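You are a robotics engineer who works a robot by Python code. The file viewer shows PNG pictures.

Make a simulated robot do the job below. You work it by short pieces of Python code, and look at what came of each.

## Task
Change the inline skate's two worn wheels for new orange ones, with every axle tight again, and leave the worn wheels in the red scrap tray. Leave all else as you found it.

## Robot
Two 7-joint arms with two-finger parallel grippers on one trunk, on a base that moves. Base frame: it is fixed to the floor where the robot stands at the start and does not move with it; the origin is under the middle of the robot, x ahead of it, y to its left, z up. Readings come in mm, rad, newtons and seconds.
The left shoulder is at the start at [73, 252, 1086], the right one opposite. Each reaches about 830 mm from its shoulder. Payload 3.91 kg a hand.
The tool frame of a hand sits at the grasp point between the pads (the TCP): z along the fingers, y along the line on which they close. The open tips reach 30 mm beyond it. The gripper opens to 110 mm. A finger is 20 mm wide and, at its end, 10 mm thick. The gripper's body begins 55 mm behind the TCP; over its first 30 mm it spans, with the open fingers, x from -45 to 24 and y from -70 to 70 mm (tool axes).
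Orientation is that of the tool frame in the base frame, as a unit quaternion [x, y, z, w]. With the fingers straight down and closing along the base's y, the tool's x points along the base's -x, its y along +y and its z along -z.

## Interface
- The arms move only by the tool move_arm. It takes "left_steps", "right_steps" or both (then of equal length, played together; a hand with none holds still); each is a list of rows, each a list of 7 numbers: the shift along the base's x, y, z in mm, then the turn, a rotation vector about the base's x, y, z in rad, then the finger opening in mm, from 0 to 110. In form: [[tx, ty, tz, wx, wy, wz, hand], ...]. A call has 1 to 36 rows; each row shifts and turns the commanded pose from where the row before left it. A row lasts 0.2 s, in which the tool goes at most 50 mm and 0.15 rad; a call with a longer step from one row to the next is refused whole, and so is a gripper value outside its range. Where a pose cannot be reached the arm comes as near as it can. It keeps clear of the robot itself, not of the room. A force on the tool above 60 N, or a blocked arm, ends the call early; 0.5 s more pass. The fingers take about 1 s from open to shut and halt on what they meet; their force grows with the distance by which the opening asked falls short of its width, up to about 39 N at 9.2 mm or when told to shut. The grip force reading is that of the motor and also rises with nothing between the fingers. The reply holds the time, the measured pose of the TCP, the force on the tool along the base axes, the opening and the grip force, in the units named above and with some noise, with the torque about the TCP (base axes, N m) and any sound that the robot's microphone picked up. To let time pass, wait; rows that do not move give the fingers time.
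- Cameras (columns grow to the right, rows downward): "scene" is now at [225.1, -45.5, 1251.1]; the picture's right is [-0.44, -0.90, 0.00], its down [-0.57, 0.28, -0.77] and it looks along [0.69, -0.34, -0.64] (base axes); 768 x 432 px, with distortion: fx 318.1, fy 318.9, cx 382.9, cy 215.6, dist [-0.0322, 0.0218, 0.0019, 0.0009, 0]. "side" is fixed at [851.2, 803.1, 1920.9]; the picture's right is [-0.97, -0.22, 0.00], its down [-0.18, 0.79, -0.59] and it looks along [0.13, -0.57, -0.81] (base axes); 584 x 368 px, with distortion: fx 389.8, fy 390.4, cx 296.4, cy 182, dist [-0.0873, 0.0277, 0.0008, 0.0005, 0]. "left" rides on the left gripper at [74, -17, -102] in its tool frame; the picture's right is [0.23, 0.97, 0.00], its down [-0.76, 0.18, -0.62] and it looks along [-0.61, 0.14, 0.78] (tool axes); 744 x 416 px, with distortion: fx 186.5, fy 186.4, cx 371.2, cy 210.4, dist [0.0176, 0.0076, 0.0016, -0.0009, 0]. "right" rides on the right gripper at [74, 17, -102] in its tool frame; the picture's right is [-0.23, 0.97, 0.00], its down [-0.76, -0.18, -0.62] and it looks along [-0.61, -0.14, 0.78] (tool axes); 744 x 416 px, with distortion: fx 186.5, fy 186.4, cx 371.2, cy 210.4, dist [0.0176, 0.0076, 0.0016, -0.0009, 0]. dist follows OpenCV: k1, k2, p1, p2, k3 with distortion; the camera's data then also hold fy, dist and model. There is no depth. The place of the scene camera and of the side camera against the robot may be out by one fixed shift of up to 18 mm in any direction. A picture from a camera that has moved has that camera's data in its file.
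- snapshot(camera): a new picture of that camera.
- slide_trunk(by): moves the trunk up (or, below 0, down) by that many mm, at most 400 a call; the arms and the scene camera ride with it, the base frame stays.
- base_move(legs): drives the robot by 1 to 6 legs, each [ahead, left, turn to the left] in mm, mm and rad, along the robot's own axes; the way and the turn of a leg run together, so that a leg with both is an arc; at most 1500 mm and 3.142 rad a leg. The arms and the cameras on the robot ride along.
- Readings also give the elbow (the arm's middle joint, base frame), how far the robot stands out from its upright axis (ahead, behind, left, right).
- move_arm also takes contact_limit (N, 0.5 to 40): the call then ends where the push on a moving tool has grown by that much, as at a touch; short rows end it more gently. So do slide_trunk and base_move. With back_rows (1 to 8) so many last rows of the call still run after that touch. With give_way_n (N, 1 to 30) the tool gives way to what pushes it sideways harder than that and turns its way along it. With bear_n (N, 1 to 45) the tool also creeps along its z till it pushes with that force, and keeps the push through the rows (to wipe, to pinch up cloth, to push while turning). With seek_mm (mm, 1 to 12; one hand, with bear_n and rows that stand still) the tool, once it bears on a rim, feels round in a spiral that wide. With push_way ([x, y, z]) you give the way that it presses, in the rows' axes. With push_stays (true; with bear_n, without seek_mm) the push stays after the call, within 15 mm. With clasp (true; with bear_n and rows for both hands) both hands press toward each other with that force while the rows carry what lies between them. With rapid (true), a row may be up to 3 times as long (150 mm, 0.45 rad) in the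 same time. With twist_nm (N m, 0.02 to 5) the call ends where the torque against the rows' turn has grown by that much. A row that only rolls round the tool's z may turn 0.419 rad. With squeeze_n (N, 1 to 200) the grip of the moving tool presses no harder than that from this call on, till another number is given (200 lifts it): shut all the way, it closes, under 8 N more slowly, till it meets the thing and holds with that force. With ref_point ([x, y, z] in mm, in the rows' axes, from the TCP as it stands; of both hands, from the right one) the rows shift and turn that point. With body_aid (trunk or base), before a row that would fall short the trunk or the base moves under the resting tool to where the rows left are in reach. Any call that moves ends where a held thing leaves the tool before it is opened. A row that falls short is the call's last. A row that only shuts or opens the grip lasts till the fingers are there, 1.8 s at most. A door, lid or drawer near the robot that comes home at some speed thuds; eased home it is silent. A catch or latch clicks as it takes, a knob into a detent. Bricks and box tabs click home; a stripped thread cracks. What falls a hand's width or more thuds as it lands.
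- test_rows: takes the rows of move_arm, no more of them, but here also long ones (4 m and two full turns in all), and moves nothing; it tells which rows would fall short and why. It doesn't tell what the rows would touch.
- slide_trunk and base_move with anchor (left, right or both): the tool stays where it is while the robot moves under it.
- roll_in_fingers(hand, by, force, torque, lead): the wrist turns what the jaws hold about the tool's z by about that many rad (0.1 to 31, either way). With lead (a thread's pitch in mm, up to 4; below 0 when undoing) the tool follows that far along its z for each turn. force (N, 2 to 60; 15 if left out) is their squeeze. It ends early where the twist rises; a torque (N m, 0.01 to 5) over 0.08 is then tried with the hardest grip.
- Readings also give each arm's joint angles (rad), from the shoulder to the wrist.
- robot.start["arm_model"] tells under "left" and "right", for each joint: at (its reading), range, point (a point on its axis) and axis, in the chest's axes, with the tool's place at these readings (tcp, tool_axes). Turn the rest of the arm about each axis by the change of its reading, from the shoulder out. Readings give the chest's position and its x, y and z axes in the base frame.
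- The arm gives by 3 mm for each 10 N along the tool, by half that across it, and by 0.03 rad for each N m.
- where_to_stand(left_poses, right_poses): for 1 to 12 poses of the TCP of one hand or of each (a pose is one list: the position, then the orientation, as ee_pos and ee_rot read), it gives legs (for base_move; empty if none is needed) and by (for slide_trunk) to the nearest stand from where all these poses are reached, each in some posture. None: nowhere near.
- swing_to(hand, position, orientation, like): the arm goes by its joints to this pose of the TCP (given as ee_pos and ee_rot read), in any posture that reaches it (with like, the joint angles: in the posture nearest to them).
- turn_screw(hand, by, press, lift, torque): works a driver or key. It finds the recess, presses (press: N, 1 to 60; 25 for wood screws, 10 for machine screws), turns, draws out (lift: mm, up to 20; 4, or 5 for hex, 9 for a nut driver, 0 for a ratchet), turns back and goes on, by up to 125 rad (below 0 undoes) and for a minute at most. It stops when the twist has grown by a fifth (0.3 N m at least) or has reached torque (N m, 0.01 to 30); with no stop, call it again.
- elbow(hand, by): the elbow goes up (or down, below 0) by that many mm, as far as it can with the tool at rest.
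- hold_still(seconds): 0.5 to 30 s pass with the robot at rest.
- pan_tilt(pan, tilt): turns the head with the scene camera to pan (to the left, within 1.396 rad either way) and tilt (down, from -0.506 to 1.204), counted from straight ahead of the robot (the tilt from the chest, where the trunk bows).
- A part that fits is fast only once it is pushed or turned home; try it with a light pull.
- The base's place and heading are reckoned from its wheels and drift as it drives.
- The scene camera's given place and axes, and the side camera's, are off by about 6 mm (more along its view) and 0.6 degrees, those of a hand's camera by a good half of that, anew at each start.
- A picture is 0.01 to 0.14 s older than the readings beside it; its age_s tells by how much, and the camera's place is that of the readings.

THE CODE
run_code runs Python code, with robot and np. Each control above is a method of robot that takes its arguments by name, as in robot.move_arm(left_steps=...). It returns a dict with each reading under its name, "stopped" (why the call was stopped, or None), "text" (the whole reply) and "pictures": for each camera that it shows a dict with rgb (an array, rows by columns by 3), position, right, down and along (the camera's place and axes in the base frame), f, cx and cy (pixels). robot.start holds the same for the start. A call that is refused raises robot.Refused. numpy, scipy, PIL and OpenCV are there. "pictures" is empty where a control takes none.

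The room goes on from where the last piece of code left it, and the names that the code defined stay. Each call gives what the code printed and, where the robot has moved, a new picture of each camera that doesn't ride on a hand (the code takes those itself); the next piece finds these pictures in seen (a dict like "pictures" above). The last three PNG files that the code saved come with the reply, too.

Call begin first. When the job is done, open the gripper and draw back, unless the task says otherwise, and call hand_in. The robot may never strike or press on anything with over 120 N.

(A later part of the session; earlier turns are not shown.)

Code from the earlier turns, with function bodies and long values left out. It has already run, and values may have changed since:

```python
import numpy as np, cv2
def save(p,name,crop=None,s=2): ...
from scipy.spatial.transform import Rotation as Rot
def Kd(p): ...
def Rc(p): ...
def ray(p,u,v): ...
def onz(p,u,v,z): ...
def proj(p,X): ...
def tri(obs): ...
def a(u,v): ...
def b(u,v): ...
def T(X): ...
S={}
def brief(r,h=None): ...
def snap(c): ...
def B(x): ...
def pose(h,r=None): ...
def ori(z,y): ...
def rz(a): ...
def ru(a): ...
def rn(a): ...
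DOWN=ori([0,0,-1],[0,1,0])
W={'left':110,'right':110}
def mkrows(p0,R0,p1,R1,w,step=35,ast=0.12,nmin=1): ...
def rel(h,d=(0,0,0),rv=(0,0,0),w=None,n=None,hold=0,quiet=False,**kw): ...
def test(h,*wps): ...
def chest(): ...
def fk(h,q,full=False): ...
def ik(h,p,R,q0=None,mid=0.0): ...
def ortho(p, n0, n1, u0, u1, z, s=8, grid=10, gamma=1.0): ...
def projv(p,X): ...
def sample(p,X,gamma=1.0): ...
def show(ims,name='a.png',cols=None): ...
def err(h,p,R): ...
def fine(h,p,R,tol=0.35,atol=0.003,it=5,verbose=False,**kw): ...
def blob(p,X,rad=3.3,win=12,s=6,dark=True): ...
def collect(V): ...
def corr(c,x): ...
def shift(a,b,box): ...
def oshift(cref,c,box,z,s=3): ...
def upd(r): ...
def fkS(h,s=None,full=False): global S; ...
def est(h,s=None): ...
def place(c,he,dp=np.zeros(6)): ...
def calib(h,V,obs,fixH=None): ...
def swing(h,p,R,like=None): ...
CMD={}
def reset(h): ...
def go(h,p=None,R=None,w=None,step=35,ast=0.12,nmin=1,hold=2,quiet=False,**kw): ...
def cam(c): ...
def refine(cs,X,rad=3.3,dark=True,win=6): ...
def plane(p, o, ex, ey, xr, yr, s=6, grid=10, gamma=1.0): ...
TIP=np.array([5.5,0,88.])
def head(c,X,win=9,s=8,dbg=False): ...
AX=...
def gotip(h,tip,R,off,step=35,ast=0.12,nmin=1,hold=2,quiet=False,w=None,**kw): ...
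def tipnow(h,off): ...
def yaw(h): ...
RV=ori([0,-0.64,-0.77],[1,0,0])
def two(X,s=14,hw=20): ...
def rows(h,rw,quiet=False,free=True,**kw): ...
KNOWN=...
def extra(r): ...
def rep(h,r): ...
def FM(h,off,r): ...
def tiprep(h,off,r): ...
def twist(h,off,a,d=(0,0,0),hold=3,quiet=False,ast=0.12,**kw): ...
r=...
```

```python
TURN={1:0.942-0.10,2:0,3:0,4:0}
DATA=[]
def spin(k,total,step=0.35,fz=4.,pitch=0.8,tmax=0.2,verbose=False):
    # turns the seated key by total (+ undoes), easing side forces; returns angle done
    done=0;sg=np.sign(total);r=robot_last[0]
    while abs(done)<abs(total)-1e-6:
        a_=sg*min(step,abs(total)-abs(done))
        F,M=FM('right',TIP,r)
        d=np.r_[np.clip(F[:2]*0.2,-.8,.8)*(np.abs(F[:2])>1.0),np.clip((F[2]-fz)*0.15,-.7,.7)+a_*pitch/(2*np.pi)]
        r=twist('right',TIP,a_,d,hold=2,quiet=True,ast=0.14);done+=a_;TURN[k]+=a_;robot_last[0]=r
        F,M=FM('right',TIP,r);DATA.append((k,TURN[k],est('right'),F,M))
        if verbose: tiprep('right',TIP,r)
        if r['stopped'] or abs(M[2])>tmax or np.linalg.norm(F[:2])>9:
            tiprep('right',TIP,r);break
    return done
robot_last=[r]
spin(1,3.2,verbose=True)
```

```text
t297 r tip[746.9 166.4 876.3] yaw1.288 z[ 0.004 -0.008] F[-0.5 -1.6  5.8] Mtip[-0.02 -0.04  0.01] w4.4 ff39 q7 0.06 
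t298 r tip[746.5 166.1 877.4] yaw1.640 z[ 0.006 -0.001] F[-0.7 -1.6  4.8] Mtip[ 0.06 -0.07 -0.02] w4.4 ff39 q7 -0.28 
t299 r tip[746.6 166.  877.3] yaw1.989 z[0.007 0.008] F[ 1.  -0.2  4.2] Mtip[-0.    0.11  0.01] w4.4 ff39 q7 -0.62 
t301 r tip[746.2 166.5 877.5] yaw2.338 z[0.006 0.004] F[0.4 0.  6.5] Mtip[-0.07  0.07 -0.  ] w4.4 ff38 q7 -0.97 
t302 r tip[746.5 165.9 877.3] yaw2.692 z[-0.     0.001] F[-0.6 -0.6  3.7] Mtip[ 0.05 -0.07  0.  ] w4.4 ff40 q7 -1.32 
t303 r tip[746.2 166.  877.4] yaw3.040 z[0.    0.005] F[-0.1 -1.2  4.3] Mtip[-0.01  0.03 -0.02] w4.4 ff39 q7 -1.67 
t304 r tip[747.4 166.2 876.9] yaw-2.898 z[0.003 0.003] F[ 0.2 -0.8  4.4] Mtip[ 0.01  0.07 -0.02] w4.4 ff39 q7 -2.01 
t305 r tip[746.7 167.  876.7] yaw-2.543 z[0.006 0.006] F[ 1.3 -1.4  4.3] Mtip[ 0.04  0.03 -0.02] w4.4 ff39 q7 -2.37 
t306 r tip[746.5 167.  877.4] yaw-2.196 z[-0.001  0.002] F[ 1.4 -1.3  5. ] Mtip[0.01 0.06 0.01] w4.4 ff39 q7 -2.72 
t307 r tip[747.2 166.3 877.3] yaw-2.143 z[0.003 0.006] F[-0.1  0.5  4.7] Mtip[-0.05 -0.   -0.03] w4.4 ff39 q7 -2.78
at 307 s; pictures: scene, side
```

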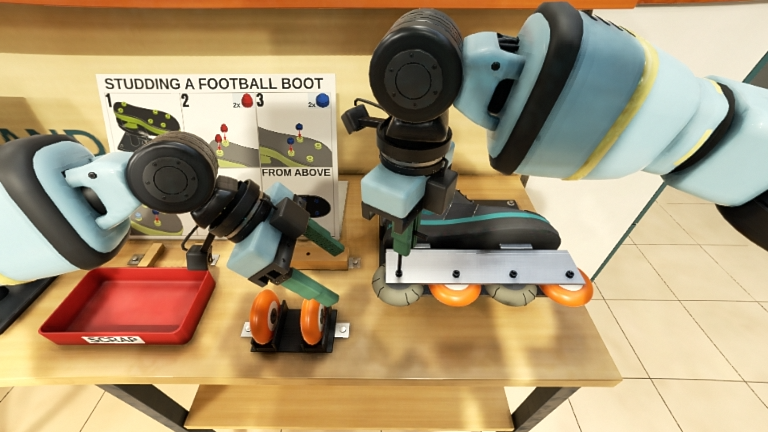

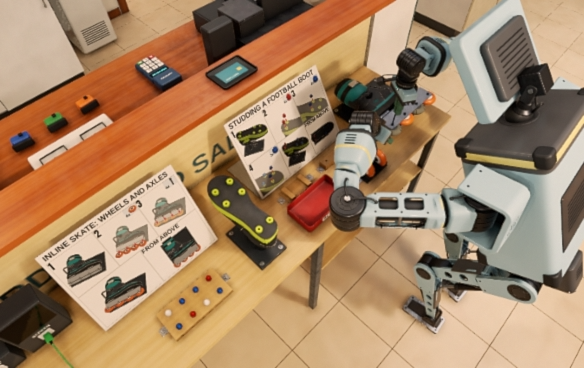

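```python
SOCK={1:np.array([746.7,166.4])}
def seatz(k): return 876.9+TURN[k]*0.8/(2*np.pi)
YAW=[yaw('right')%(2*np.pi)]
def unseat(back=0.0,up=7):
    r=twist('right',TIP,back,[0,0,1],hold=1,quiet=True)
    r=twist('right',TIP,0,[0,0,up],hold=1,quiet=True,nmin=3)
    F,M=FM('right',TIP,r)
    if np.linalg.norm(F)>3: tiprep('right',TIP,r)
    return r
def roll(a_,h='right',off=None):
    # free turn about the vertical through the tip, in parts below pi
    off=TIP if off is None else off
    n=int(np.ceil(abs(a_)/2.8))
    for i in range(n):
        p,R,_=CMD[h];r=gotip(h,p+R@off,rz(a_/n)@R,off,ast=0.145,hold=0,quiet=True)
        if r['stopped']: break
    return r
def seat(k,zs=None,dirn=1,verbose=False):
    zs=seatz(k) if zs is None else zs
    R=rz(yaw('right'))@DOWN if abs(CMD['right'][1][2,2])<0.99999 else CMD['right'][1]
    gotip('right',[*SOCK[k],zs+5.5],R,TIP,hold=2,quiet=True,nmin=2)
    r=gotip('right',[*SOCK[k],zs-1.5],R,TIP,hold=3,quiet=True,nmin=7,free=False)
    turned=0
    for i in range(16):
        F,M=FM('right',TIP,r);z=tipnow('right',TIP)[2]
        if verbose: tiprep('right',TIP,r)
        if z<zs+1.3 and F[2]<9: break
        r=twist('right',TIP,dirn*0.09,hold=2,quiet=True);turned+=dirn*0.09
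    else:
        print('NOT SEATED');tiprep('right',TIP,r);robot_last[0]=r;return None
    robot_last[0]=r;print('seated after',round(turned,2),end=': ');tiprep('right',TIP,r)
    return turned
for s_ in range(2):
    unseat(-0.05);roll(-5*np.pi/3)
    t_=seat(1)
    if t_ is None: break
    d_=spin(1,5*np.pi/3+0.05-t_);print('turn',TURN[1]/2/np.pi,end=' ');tiprep('right',TIP,robot_last[0])
    if d_<5: break
cR,cL=two(AX[1])
```

```text
NOT SEATED
t332 r tip[748.1 167.5 879.6] yaw0.296 z[ 0.01  -0.001] F[ 1.7 -0.3  8.8] Mtip[-0.11 -0.04  0.01] w4.4 ff38 q7 1.03 
right right axis [0.04, -1.0, 0.0]
left right axis [-0.99, -0.11, 0.0]
at 332 s; pictures: scene, side, a.png
```

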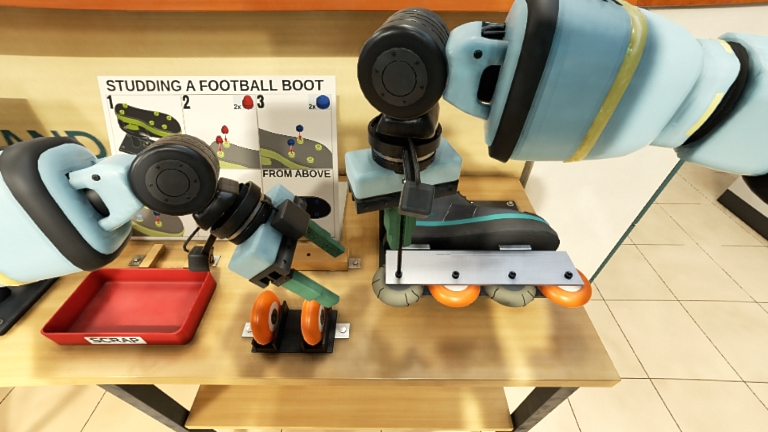

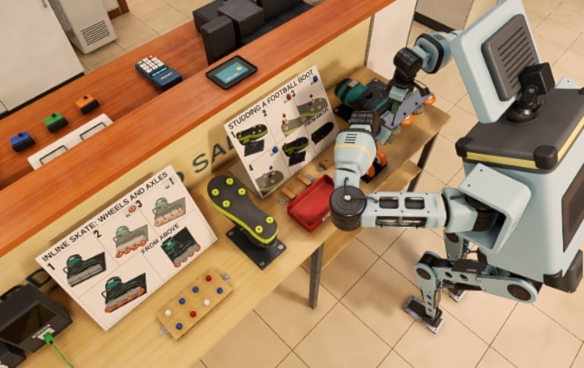

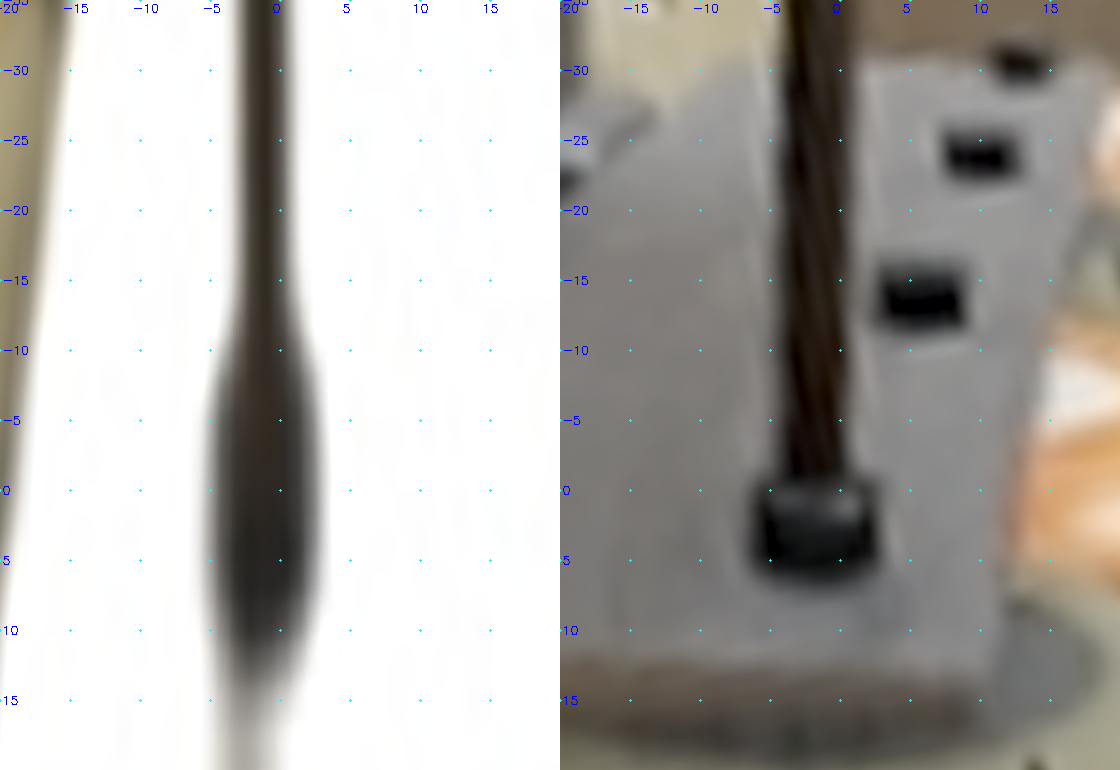

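```python
unseat(0,12)
gotip('right',AX[3]+[0,0,25],DOWN,TIP,quiet=True)
go('left',[735,270,945],RV,quiet=True);go('left',[735,125,930],RV)
SOCK[3]=SOCK[1]+[-1.1,-160]
gotip('right',[*SOCK[3],886],DOWN,TIP,step=10,hold=4)
cR,cL=two(AX[3])
```

```text
t337 l p[736.8 124.1 930.2] z[ 0.001 -0.638 -0.77 ] y[ 1.     0.002 -0.   ] F[ 0.3 -0.1  0.1] M[-0.01 -0.02 -0.01] w70.0 ff0.1 q[ 2.02  0.39 -1.47  1.75  1.66 -0.97 -0.26] 
t339 r tip[744.7   7.5 886.3] yaw0.001 z[0.001 0.001] F[ 0.4  0.6 -1. ] Mtip[-0.07  0.01  0.04] w4.4 ff39 q7 1.13 
right right axis [-0.24, -0.97, 0.0]
left right axis [-1.0, -0.1, 0.0]
at 339 s; pictures: scene, side, a.png
```

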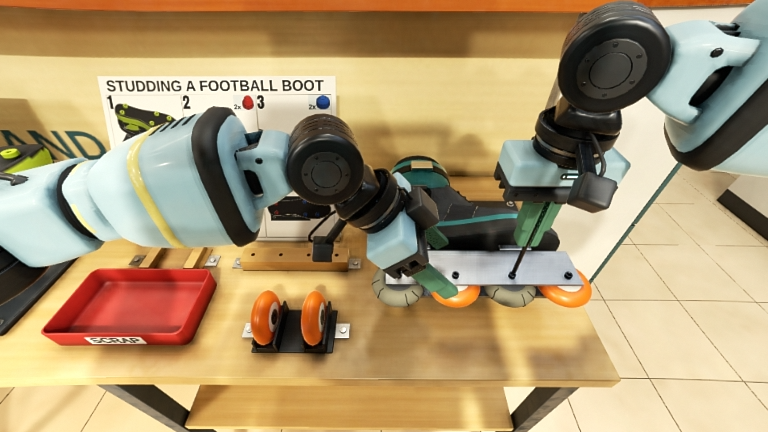

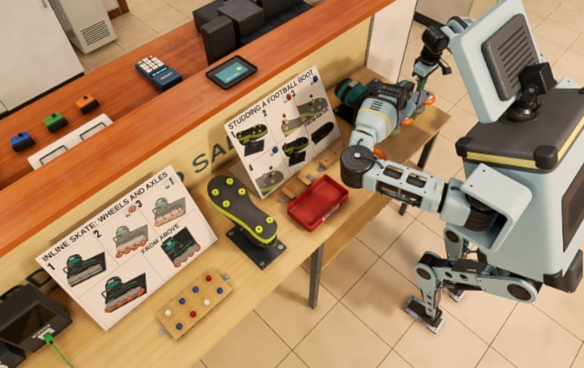

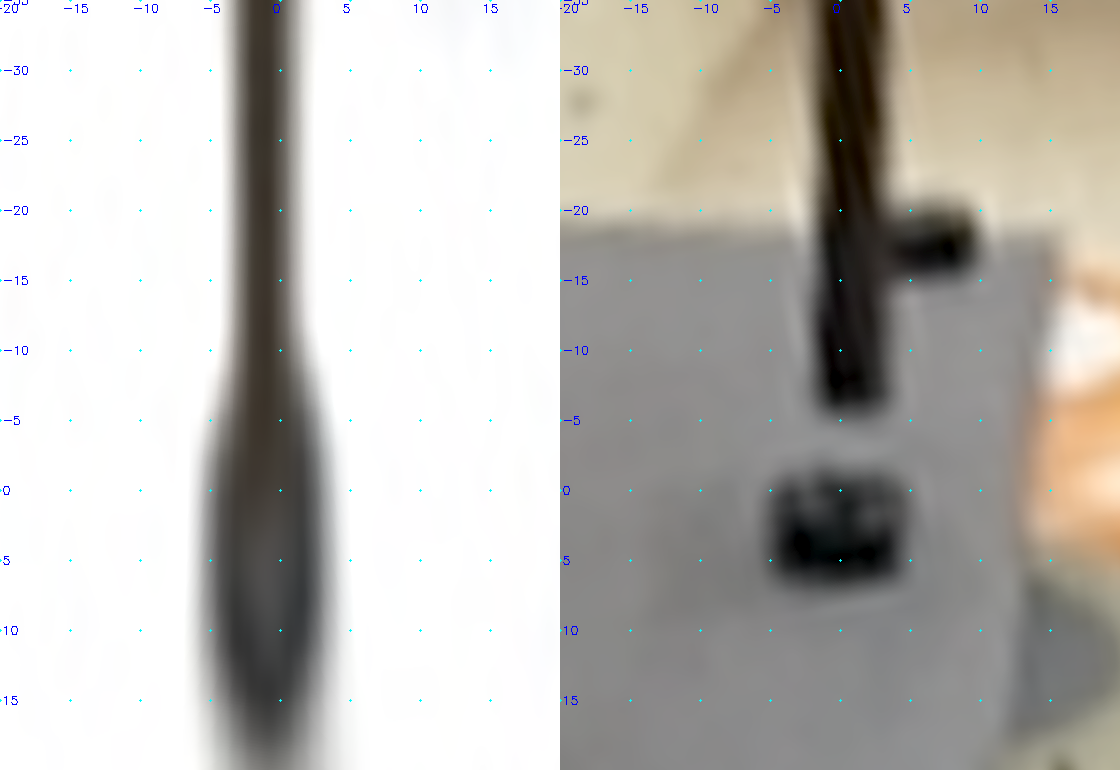

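```python
p,R,_=CMD['right'];t=p+R@TIP;print(t)
SOCK[3]=t[:2]+[1.1,-0.3]
t_=seat(3,verbose=True)
if t_ is not None:
    for i in range(18):
        r=twist('right',TIP,0.05,hold=4);TURN[3]+=0.05;robot_last[0]=r
        F,M=FM('right',TIP,r)
        if abs(M[2])>0.8 or r['right_width']>8 or r['stopped']: break
```

```text
[745.2   6.8 886.1]
t342 r tip[746.1   6.4 877.2] yaw0.001 z[0.002 0.001] F[-0.1 -0.3  3.6] Mtip[ 0.05  0.03 -0.  ] w4.4 ff39 q7 1.12 
seated after 0: t342 r tip[746.1   6.4 877.2] yaw0.001 z[0.002 0.001] F[-0.1 -0.3  3.6] Mtip[ 0.05  0.03 -0.  ] w4.4 ff39 q7 1.12 
t343 r tip[746.1   6.4 877.2] yaw0.050 z[0.003 0.001] F[0.7 0.1 4.4] Mtip[-0.01  0.06  0.02] w4.4 ff39 q7 1.07 
t344 r tip[745.8   6.1 876.6] yaw0.102 z[0.003 0.002] F[-0.1  0.2  4.8] Mtip[-0.01  0.   -0.05] w4.4 ff39 q7 1.03 
t345 r tip[745.8   6.7 876.8] yaw0.142 z[0.003 0.005] F[ 0.8 -0.2  5.5] Mtip[ 0.03  0.1  -0.29] w4.4 ff39 q7 0.99 
t346 r tip[745.7   7.1 877.2] yaw0.183 z[0.006 0.002] F[-0.2  0.6  4.8] Mtip[ 0.13 -0.09 -0.46] w4.8 ff39 q7 0.95 
t347 r tip[746.2   6.4 877. ] yaw0.236 z[0.006 0.004] F[-0.2  0.3  4.7] Mtip[ 0.13 -0.01 -0.47] w4.8 ff39 q7 0.89 
t348 r tip[746.   7. 877.] yaw0.286 z[0.005 0.005] F[ 0.  -0.2  3. ] Mtip[ 0.19 -0.04 -0.49] w4.8 ff39 q7 0.84 
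t350 r tip[746.    6.6 876.8] yaw0.341 z[0.001 0.006] F[-0.5 -0.3  2.4] Mtip[ 0.16 -0.05 -0.4 ] w4.8 ff39 q7 0.79 
t351 r tip[745.9   6.9 876.2] yaw0.391 z[0.004 0.002] F[-0.   0.4  4.2] Mtip[ 0.14 -0.05 -0.35] w4.8 ff40 q7 0.74 
t352 r tip[745.9   6.6 876.5] yaw0.443 z[0.004 0.004] F[-0.1 -0.3  5.7] Mtip[ 0.09  0.03 -0.29] w4.7 ff39 q7 0.69 
t353 r tip[745.9   6.2 876.2] yaw0.499 z[0.003 0.004] F[-0.1  0.3  3.2] Mtip[ 0.01 -0.01 -0.16] w4.7 ff39 q7 0.64 
t354 r tip[746.2   6.  876.7] yaw0.549 z[0.004 0.004] F[-0.1  0.4  5.6] Mtip[-0.01  0.03 -0.08] w4.4 ff39 q7 0.59 
t355 r tip[746.    6.2 876.9] yaw0.600 z[-0.001  0.001] F[ 0.3 -0.3  4.3] Mtip[ 0.04 -0.03  0.01] w4.4 ff39 q7 0.54 
t356 r tip[746.2   6.1 876.6] yaw0.656 z[0.001 0.   ] F[ 0.1 -0.3  4.2] Mtip[ 0.02  0.04 -0.  ] w4.4 ff39 q7 0.48 
t357 r tip[745.9   6.6 876.5] yaw0.704 z[0.    0.002] F[ 0.9 -0.7  2.1] Mtip[-0.    0.07  0.01] w4.4 ff39 q7 0.44 
t358 r tip[746.    6.3 876.8] yaw0.753 z[0.002 0.001] F[0.2 0.  3.2] Mtip[-0.03  0.01  0.01] w4.4 ff39 q7 0.39 
t359 r tip[746.2   6.2 876.8] yaw0.800 z[ 0.004 -0.   ] F[ 0.4 -0.6  5. ] Mtip[ 0.02  0.02 -0.04] w4.4 ff39 q7 0.34 
t360 r tip[746.    6.6 876.7] yaw0.855 z[0.005 0.001] F[-0.   1.2  3.9] Mtip[-0.08  0.01 -0.01] w4.4 ff39 q7 0.29 
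t362 r tip[746.1   7.3 876.7] yaw0.902 z[0.004 0.   ] F[-0.4 -0.9  5. ] Mtip[ 0.05 -0.05 -0.  ] w4.4 ff39 q7 0.24
at 362 s; pictures: scene, side
```

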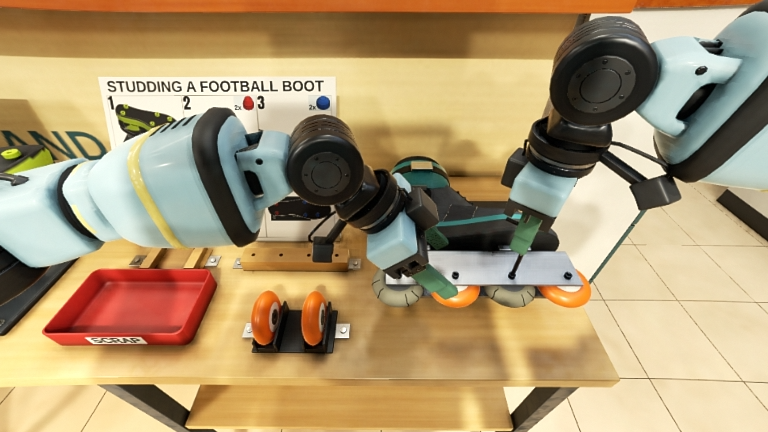

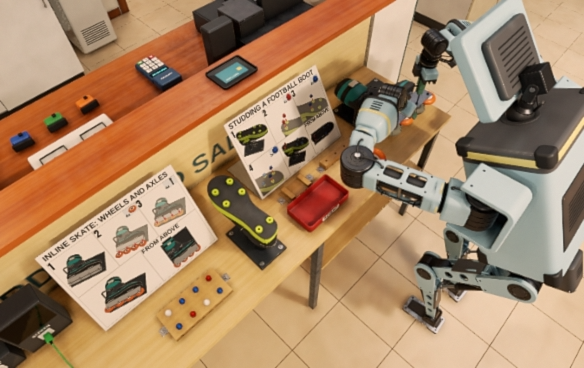

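```python
go('left',[730,280,980],rz(-0.8)@DOWN,quiet=True)
spin(3,2.8);tiprep('right',TIP,robot_last[0])
unseat(-0.05,14);print(S['right_joint angles'])
p,R,_=CMD['right'];gotip('right',[735,-40,940],R,TIP,quiet=True)
roll(-(0.85+2.8))
go('right',[680,-200,1050],DOWN)
go('left',[746.6,166.6,935],DOWN,w=22,quiet=True)
go('left',[746.6,166.6,914],DOWN,hold=4)
def tool2(h,zr=(-10,70),x=0,s=10,g=.7,hw=30):
    c=cam(h);p,R=c['est']
    return c,plane(c,p+x*R[:,0],R[:,1],R[:,2],(-hw,hw),zr,s,grid=5,gamma=g)
c,im=tool2('left');print(head(c,[746.5,166.5,879]));show([im,ortho(c,725,770,140,200,879,10,gamma=.5)])
```

```text
t373 r tip[745.7   7.  876.3] yaw-2.580 z[-0.002 -0.006] F[-0.1 -0.6  3.5] Mtip[-0.02  0.01 -0.01] w4.4 ff39 q7 -2.54 
[2.197, 0.717, -1.435, 1.861, 1.693, -1.74, -2.496]
t383 r p[ 680.4 -198.6 1049.4] z[ 0.003 -0.002 -1.   ] y[-0.007  1.    -0.002] F[ 0.1 -0.3  0.4] M[-0.01  0.01 -0.03] w4.4 ff38.7 q[ 2.46  1.26 -1.51  1.95  1.83 -1.9   0.73] 
t386 l p[745.9 166.  913.4] z[-0.003  0.003 -1.   ] y[0.005 1.    0.003] F[ 0.7 -1.   0.2] M[ 0.01 -0.   -0.01] w21.9 ff0.2 q[ 2.29  0.14 -1.73  1.53  1.75 -1.45  1.36] 
[746.  167.2 879. ]
at 386 s; pictures: scene, side, a.png
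```

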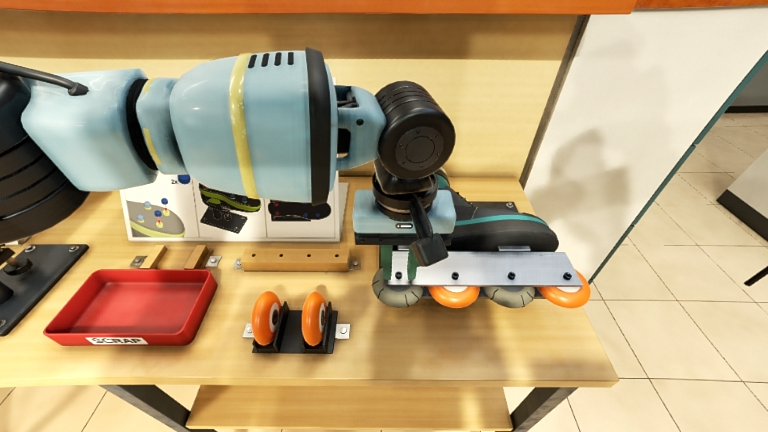

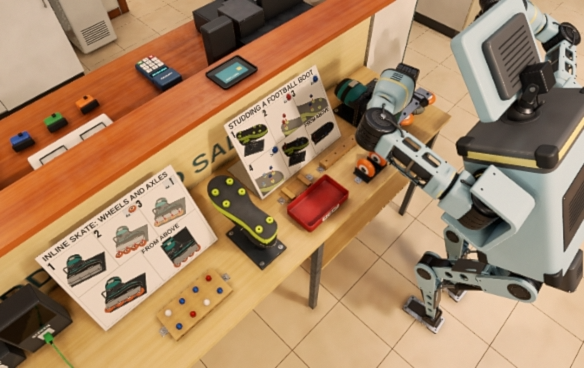

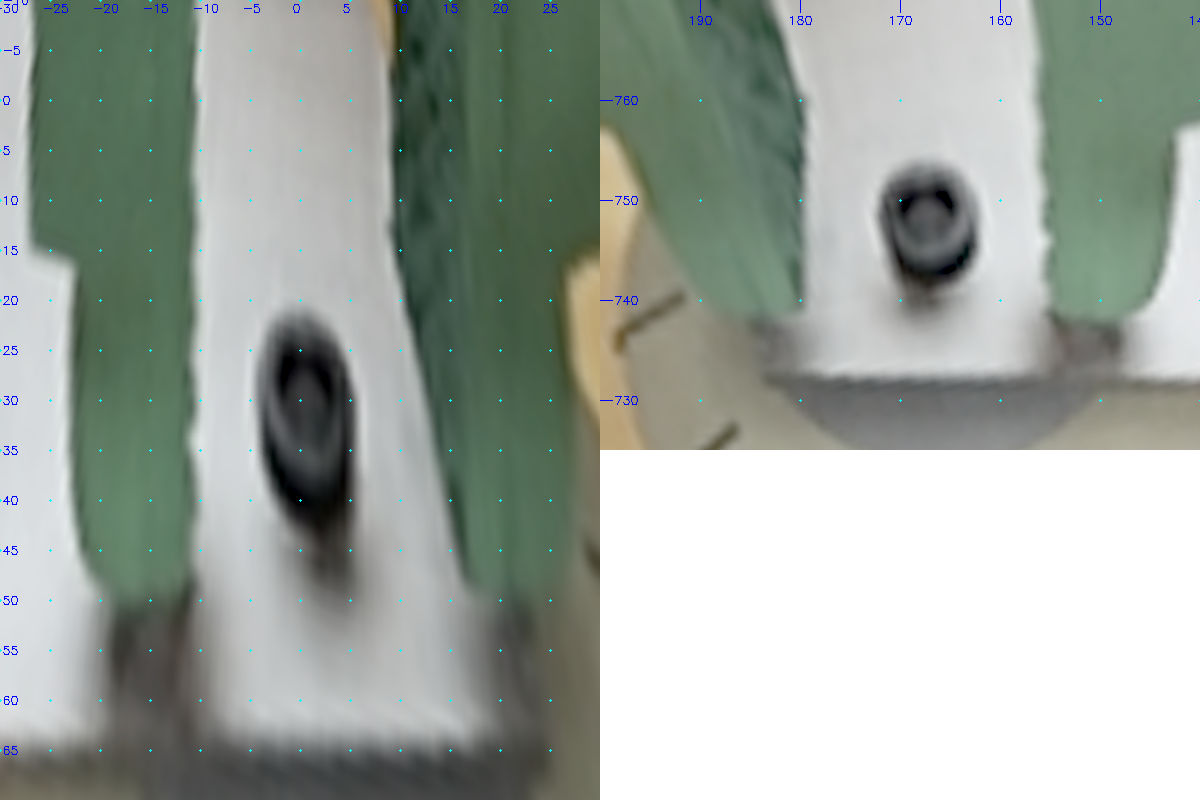

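```python
rel('left',[0.7,0.7,-3],n=2,hold=1,quiet=True)
r=rel('left',[0,0,-12],n=18,contact_limit=3)
r=upd(robot.hold_still(seconds=0.6));rep('left',r);print(CMD['left'][0])
c,im=tool2('left');show([im,ortho(c,725,770,140,200,est('left')[0][2]-30+3,10,gamma=.5)])
```

```text
t390 l p[747.4 166.4 904.5] z[-0.002  0.002 -1.   ] y[0.006 1.    0.002] F[0.  0.1 0.9] M[0.02 0.01 0.  ] w21.9 ff0.1 q[ 2.27  0.14 -1.74  1.53  1.74 -1.44  1.35] stopped in row 13 (left hand): TOUCH
t390 l p[747.4 166.4 904.5] z[-0.002  0.002 -1.   ] y[0.006 1.    0.002] F[-1.   0.1  0.7] M[ 0.01 -0.03  0.01] w21.9 ff0.0 q[ 2.27  0.14 -1.74  1.53  1.74 -1.44  1.35] 
[747.  167.1 904.5]
at 390 s; pictures: scene, side, a.png
```

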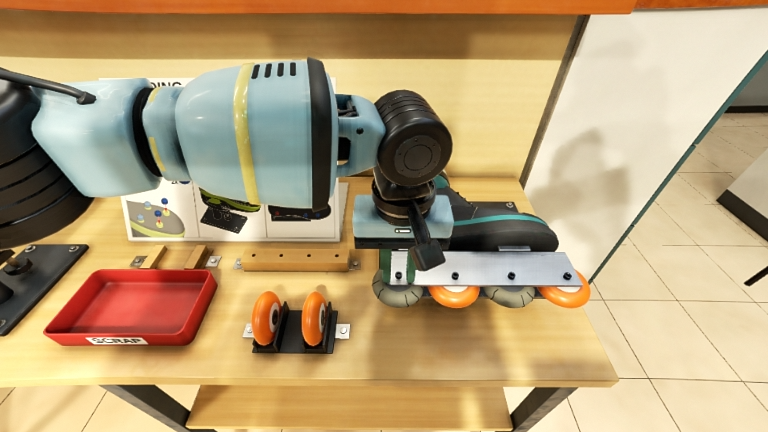

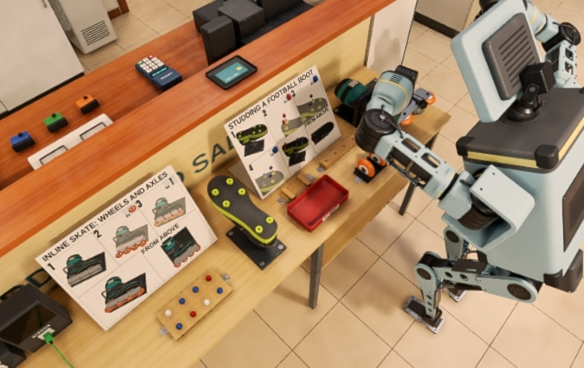

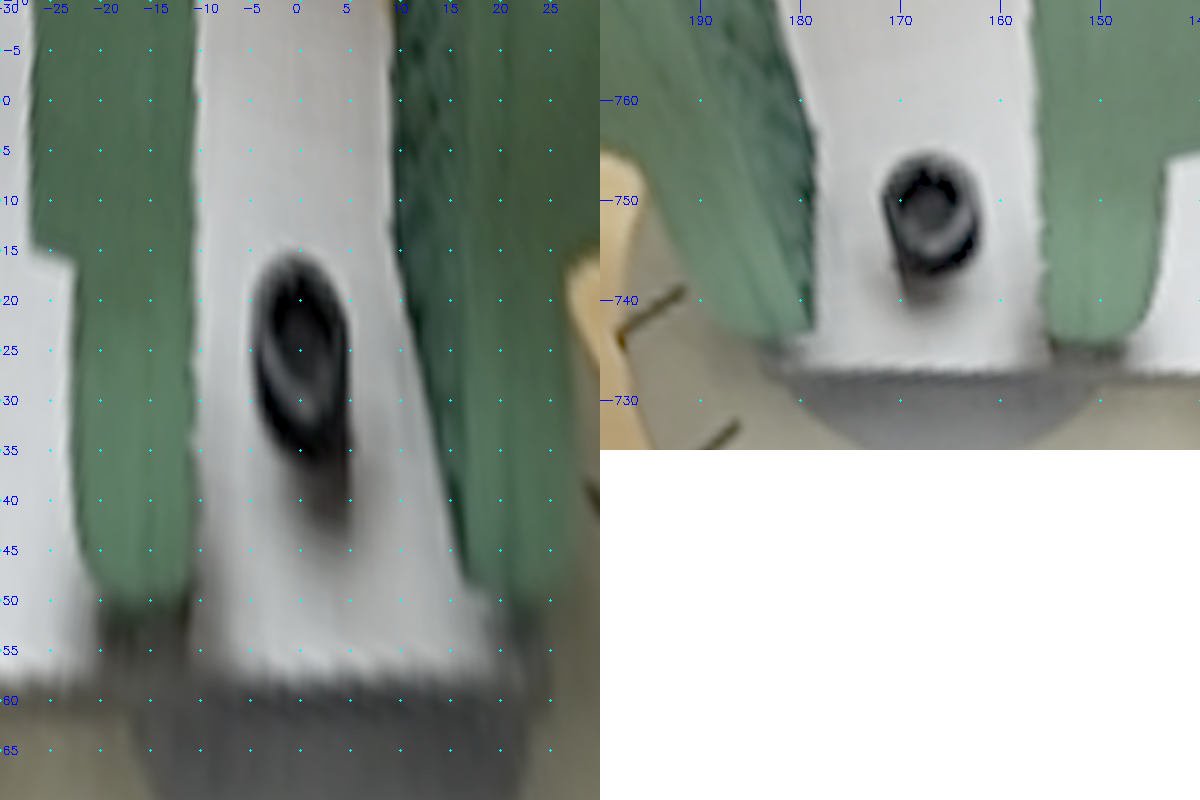

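```python
ZPL=874.5
rel('left',[0,0,1],w=17,hold=2)
def rollf(h,by,lead,force=15,torque=None):
    kw={} if torque is None else {'torque':torque}
    r=upd(robot.roll_in_fingers(hand=h,by=by,force=force,lead=lead,**kw));reset(h);W[h]=r[h+'_width'];rep(h,r);print('   yaw',round(yaw(h),3));return r
r=rollf('left',-12,-0.8)
c,im=tool2('left');show([im,ortho(c,725,770,140,200,ZPL,10,gamma=.5)])
```

```text
t391 l p[747.3 166.1 905.1] z[-0.003  0.001 -1.   ] y[-0.002  1.     0.001] F[-0.2 -0.2 -0.1] M[-0.    0.02  0.01] w16.7 ff0.0 q[ 2.27  0.14 -1.74  1.53  1.74 -1.44  1.36] 
t444 l p[748.1 165.1 908.9] z[-0.001  0.006 -1.   ] y[0.62  0.784 0.004] F[ 0.3  0.3 -0.6] M[ 0.03  0.01 -0.05] w16.1 ff0.1 q[ 1.98  0.13 -1.34  1.52  1.42 -1.78  0.7 ] fingers rolled: -12.008 / strokes: 6
   yaw -0.669
at 444 s; pictures: scene, side, a.png
```

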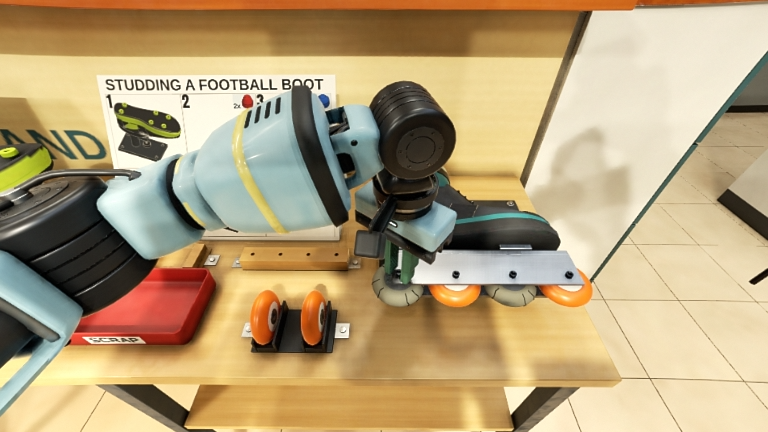

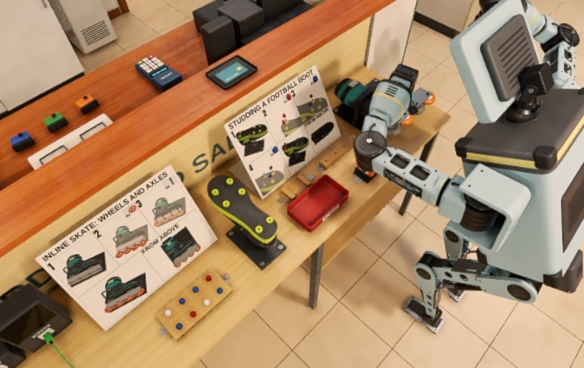

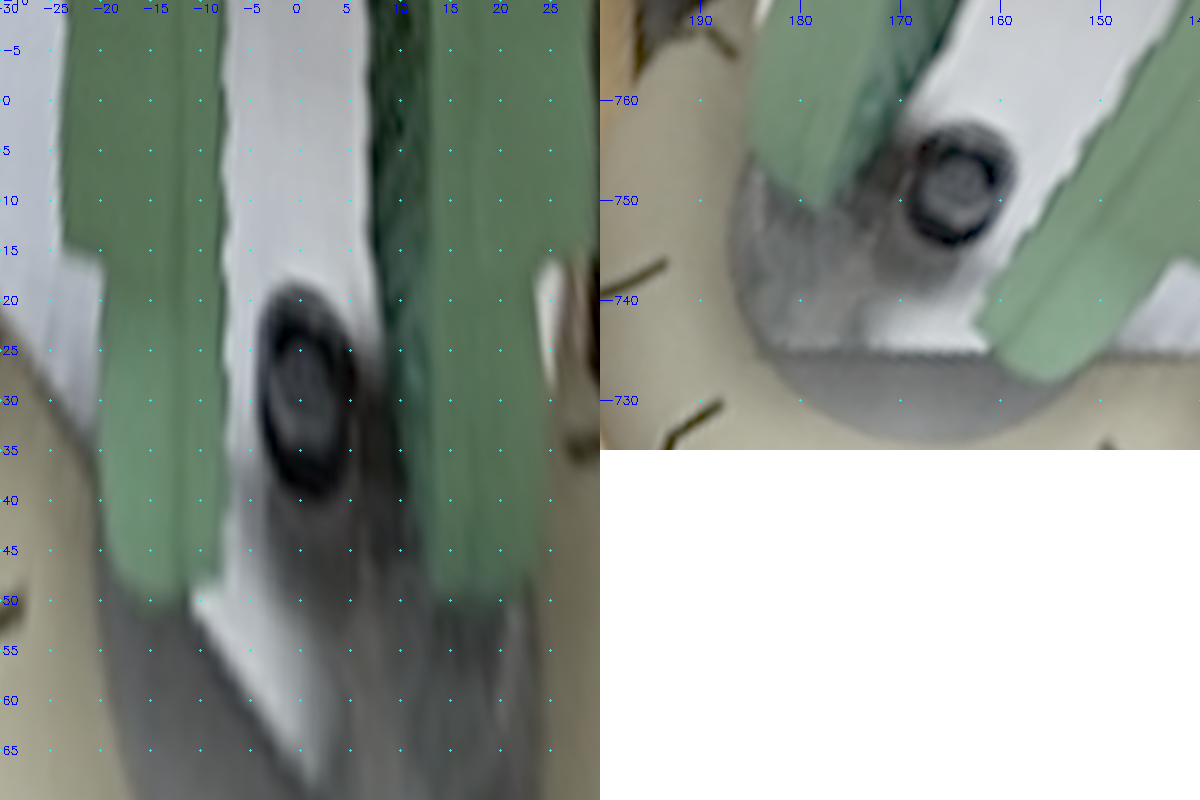

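```python
print(T(S['left_elbow']))
LAX={1:np.array([747.2,166.5])}
go('left',[*LAX[1],906.5],rz(yaw('left'))@DOWN,w=17,contact_limit=4)
r=rollf('left',-12.5,-0.8)
c,im=tool2('left');show([im,ortho(c,725,770,140,200,ZPL,10,gamma=.5)]);print(T(S['left_elbow']))
```

```text
[ 658.5  455.8 1040.1]
t444 l p[746.7 166.5 906.9] z[-0.    -0.003 -1.   ] y[ 0.621  0.784 -0.003] F[0.1 0.6 0.1] M[0.03 0.01 0.01] w16.1 ff0.0 q[ 1.97  0.14 -1.34  1.54  1.42 -1.77  0.7 ] 
t475 l p[747.6 165.6 912.6] z[-0.004  0.006 -1.   ] y[-0.953  0.303  0.005] F[ 1.4 -0.2  0.1] M[-0.01  0.    0.  ] w8.6 ff24.1 q[ 1.84  0.08 -1.15  1.52  1.25 -1.95  2.59] fingers rolled: -8.203 / strokes: 4 / stopped: it has come off its thread and is still held
   yaw 1.263
[650.8 439.5 998.3]
at 475 s; pictures: scene, side, a.png
```

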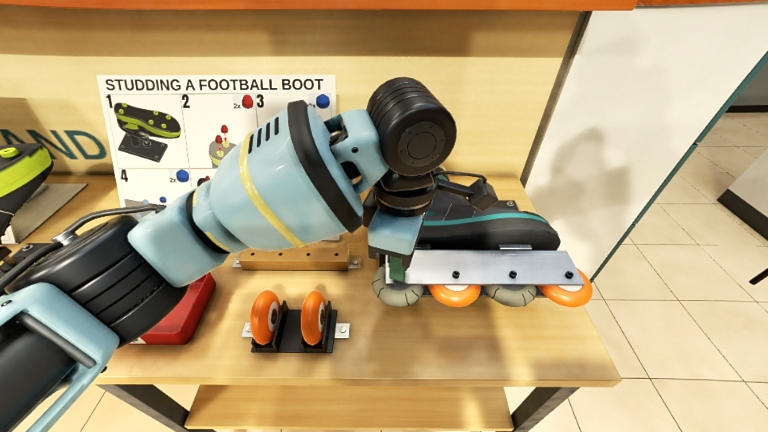

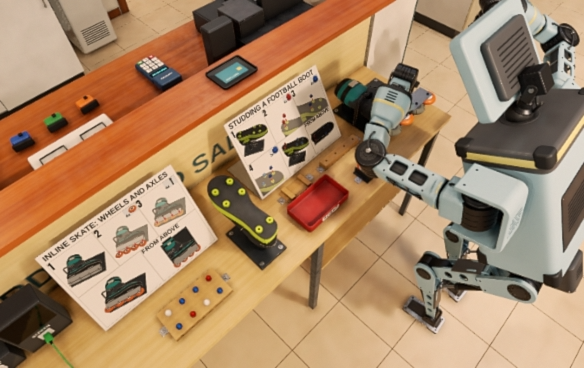

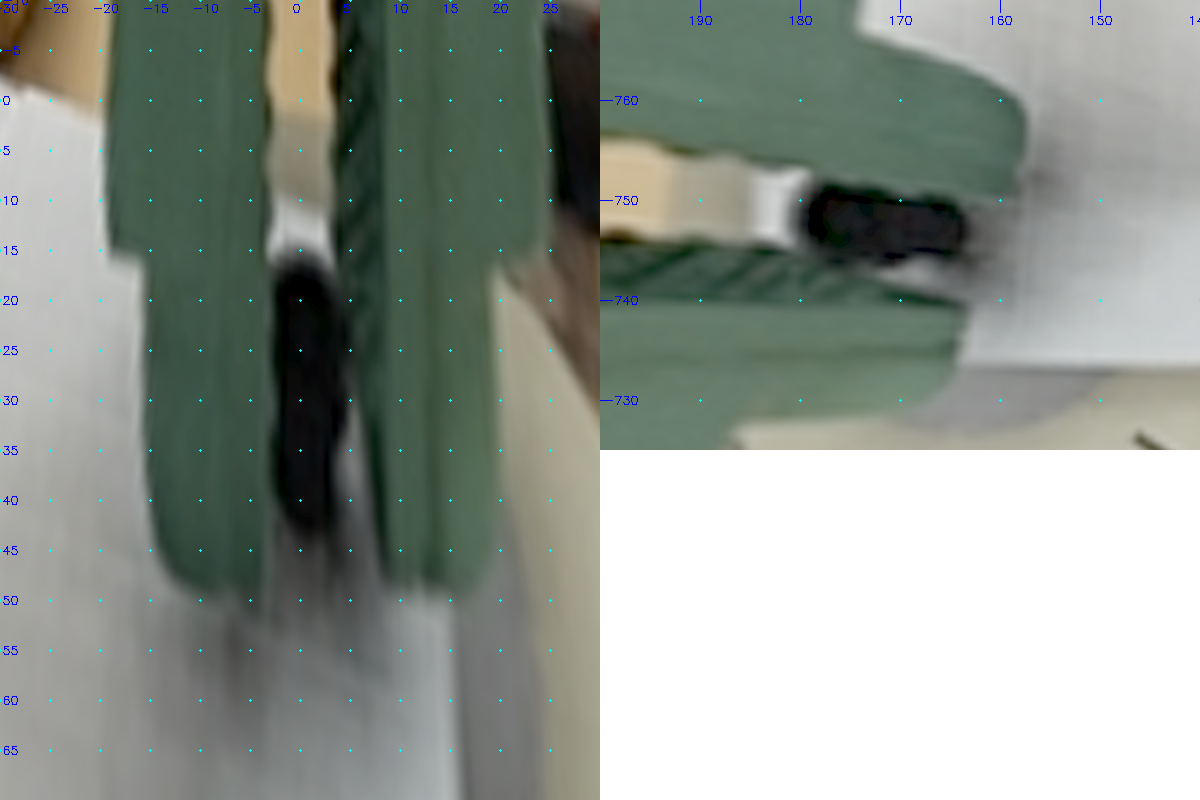

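```python
W['left']=0
r=rel('left',[0,0,0],hold=3)
for i in range(5):
    r=rel('left',[0,0,9],n=5,hold=1,contact_limit=6)
    if r['stopped']: break
c,im=tool2('left',(0,90));cS=cam('scene');show([im,plane(cS,[747,166,900],[0,-1,0],[0,0,-1],(-50,50),(-50,50),9,gamma=.8)])
```

```text
t476 l p[747.4 165.7 912. ] z[-0.005  0.006 -1.   ] y[-0.953  0.303  0.007] F[-0.5 -0.4 -0.2] M[-0.02  0.03 -0.03] w8.6 ff24.4 q[ 1.83  0.08 -1.15  1.52  1.25 -1.95  2.59] 
t477 l p[746.2 165.9 921.7] z[-0.004  0.007 -1.   ] y[-0.953  0.304  0.006] F[0.3 0.2 0.5] M[-0.03  0.03 -0.01] w8.6 ff24.5 q[ 1.95  0.11 -1.26  1.52  1.39 -1.85  2.62] 
t479 l p[746.4 166.5 928.8] z[-0.004  0.006 -1.   ] y[-0.953  0.303  0.005] F[-0.2 -0.1  0.7] M[ 0.01 -0.    0.04] w8.6 ff24.1 q[ 2.05  0.14 -1.38  1.52  1.5  -1.76  2.64] 
t480 l p[747.1 165.3 939. ] z[-0.002  0.004 -1.   ] y[-0.953  0.304  0.004] F[ 0.6 -0.9  0.5] M[ 0.   -0.02  0.01] w8.6 ff24.3 q[ 2.06  0.13 -1.36  1.51  1.51 -1.77  2.63] 
t482 l p[746.9 166.3 947.9] z[-0.005  0.006 -1.   ] y[-0.953  0.303  0.007] F[ 0.4 -0.   0. ] M[-0.02  0.03  0.01] w8.6 ff23.9 q[ 2.12  0.14 -1.41  1.51  1.57 -1.74  2.64] 
t483 l p[745.8 165.8 957.1] z[-0.004  0.006 -1.   ] y[-0.952  0.305  0.006] F[ 0.1 -0.4 -0.5] M[-0.03  0.01 -0.02] w8.6 ff24.7 q[ 2.13  0.13 -1.4   1.51  1.58 -1.76  2.64]
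at 483 s; pictures: scene, side, a.png
```

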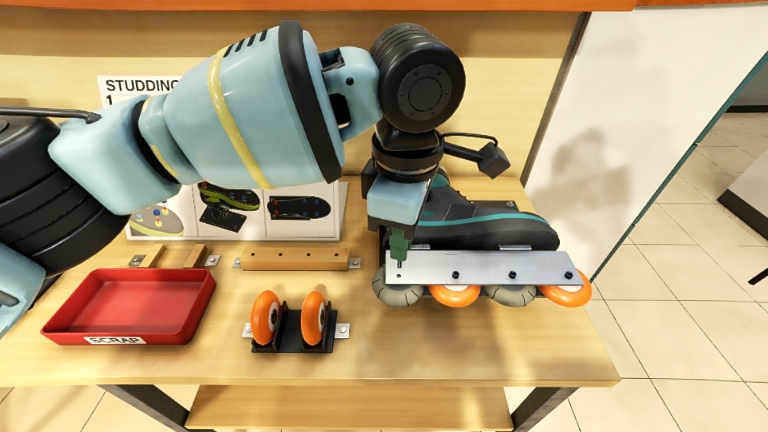

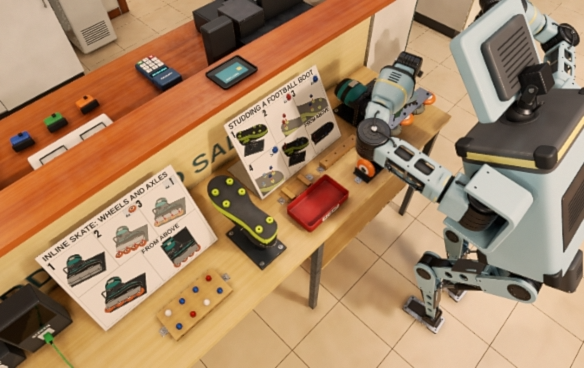

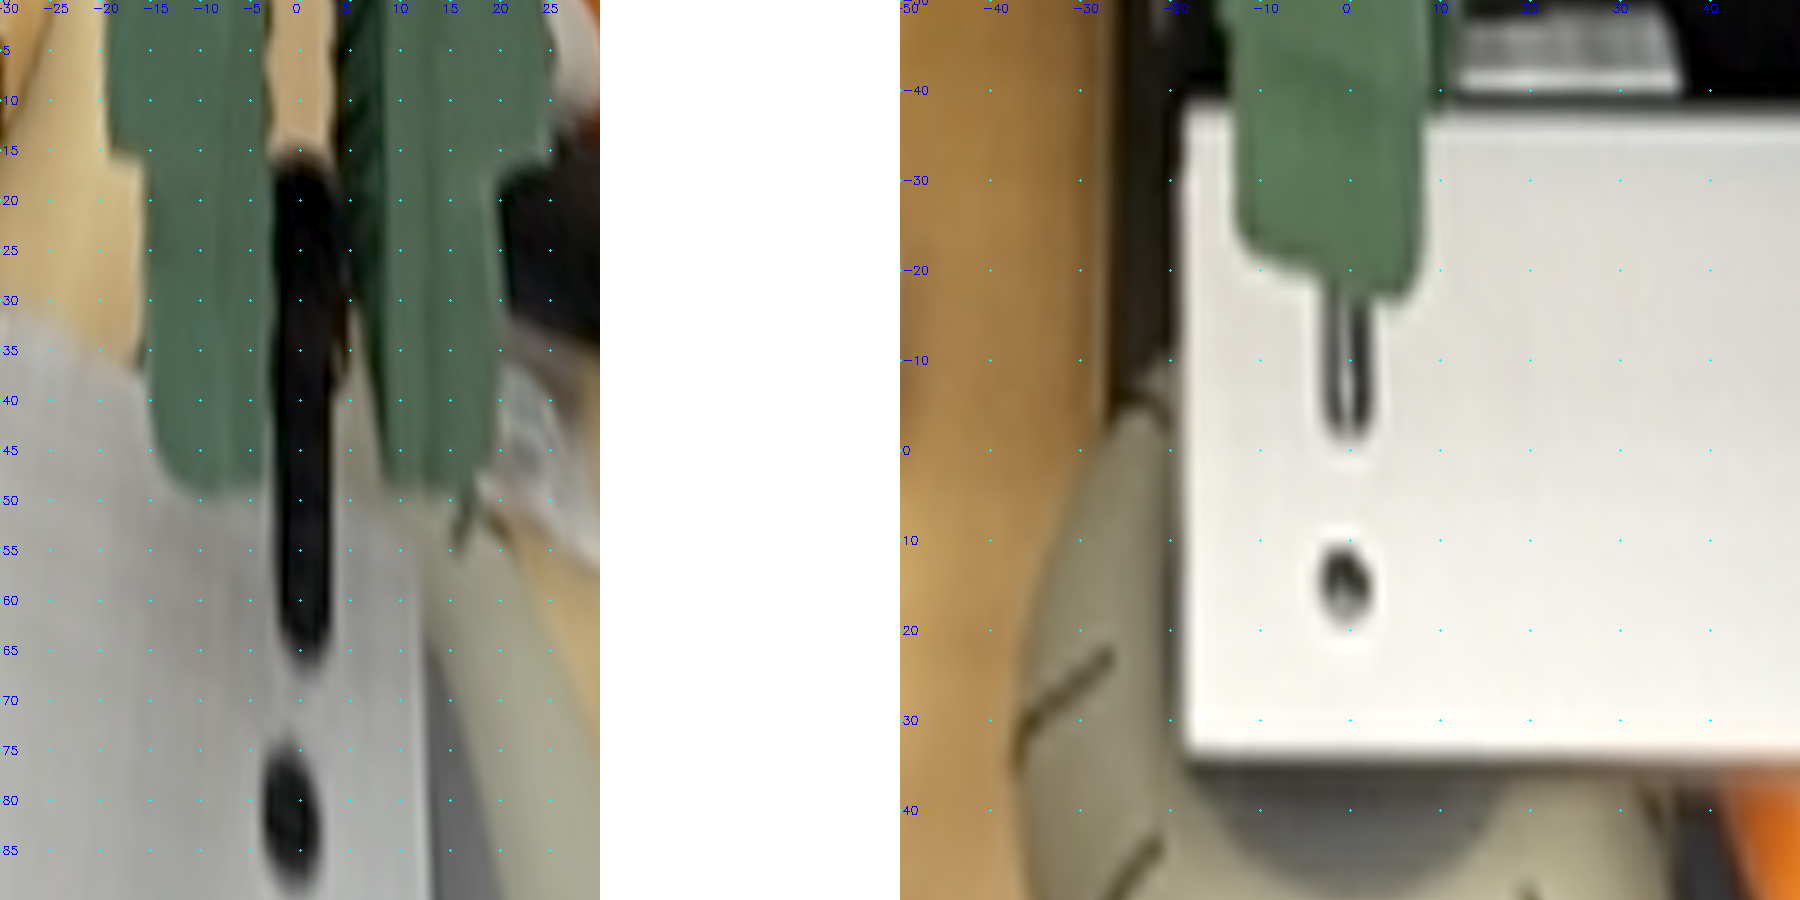

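```python
AT=np.array([0,0.3,62.])
rel('left',[0,0,25],quiet=True,squeeze_n=200)
go('left',[790,300,975],rz(0.6)@DOWN,quiet=True)
RH={3:np.array([843.3,321.6,807.]),2:np.array([843.7,371.6,807.])}
gotip('left',RH[3]+[0,0,50],DOWN,AT,quiet=True)
gotip('left',RH[3]+[0,0,16],DOWN,AT,hold=4)
c,im=tool2('left',(10,100));cS=cam('scene');print(blob(c,RH[3],win=4)[0],blob(c,RH[2])[0])
show([im,plane(cS,RH[3],[0,-1,0],[0,0,-1],(-30,30),(-60,30),10,grid=5,gamma=.8)])
```

```text
t488 l tip[843.5 321.4 821.5] yaw0.001 z[ 0.002 -0.   ] F[ 0.1 -0.4 -0.6] Mtip[ 0.01 -0.   -0.01] w8.6 ff25 q7 0.94 
[842.  321.5 807. ] [843.1 371.4 807. ]
at 489 s; pictures: scene, side, a.png
```

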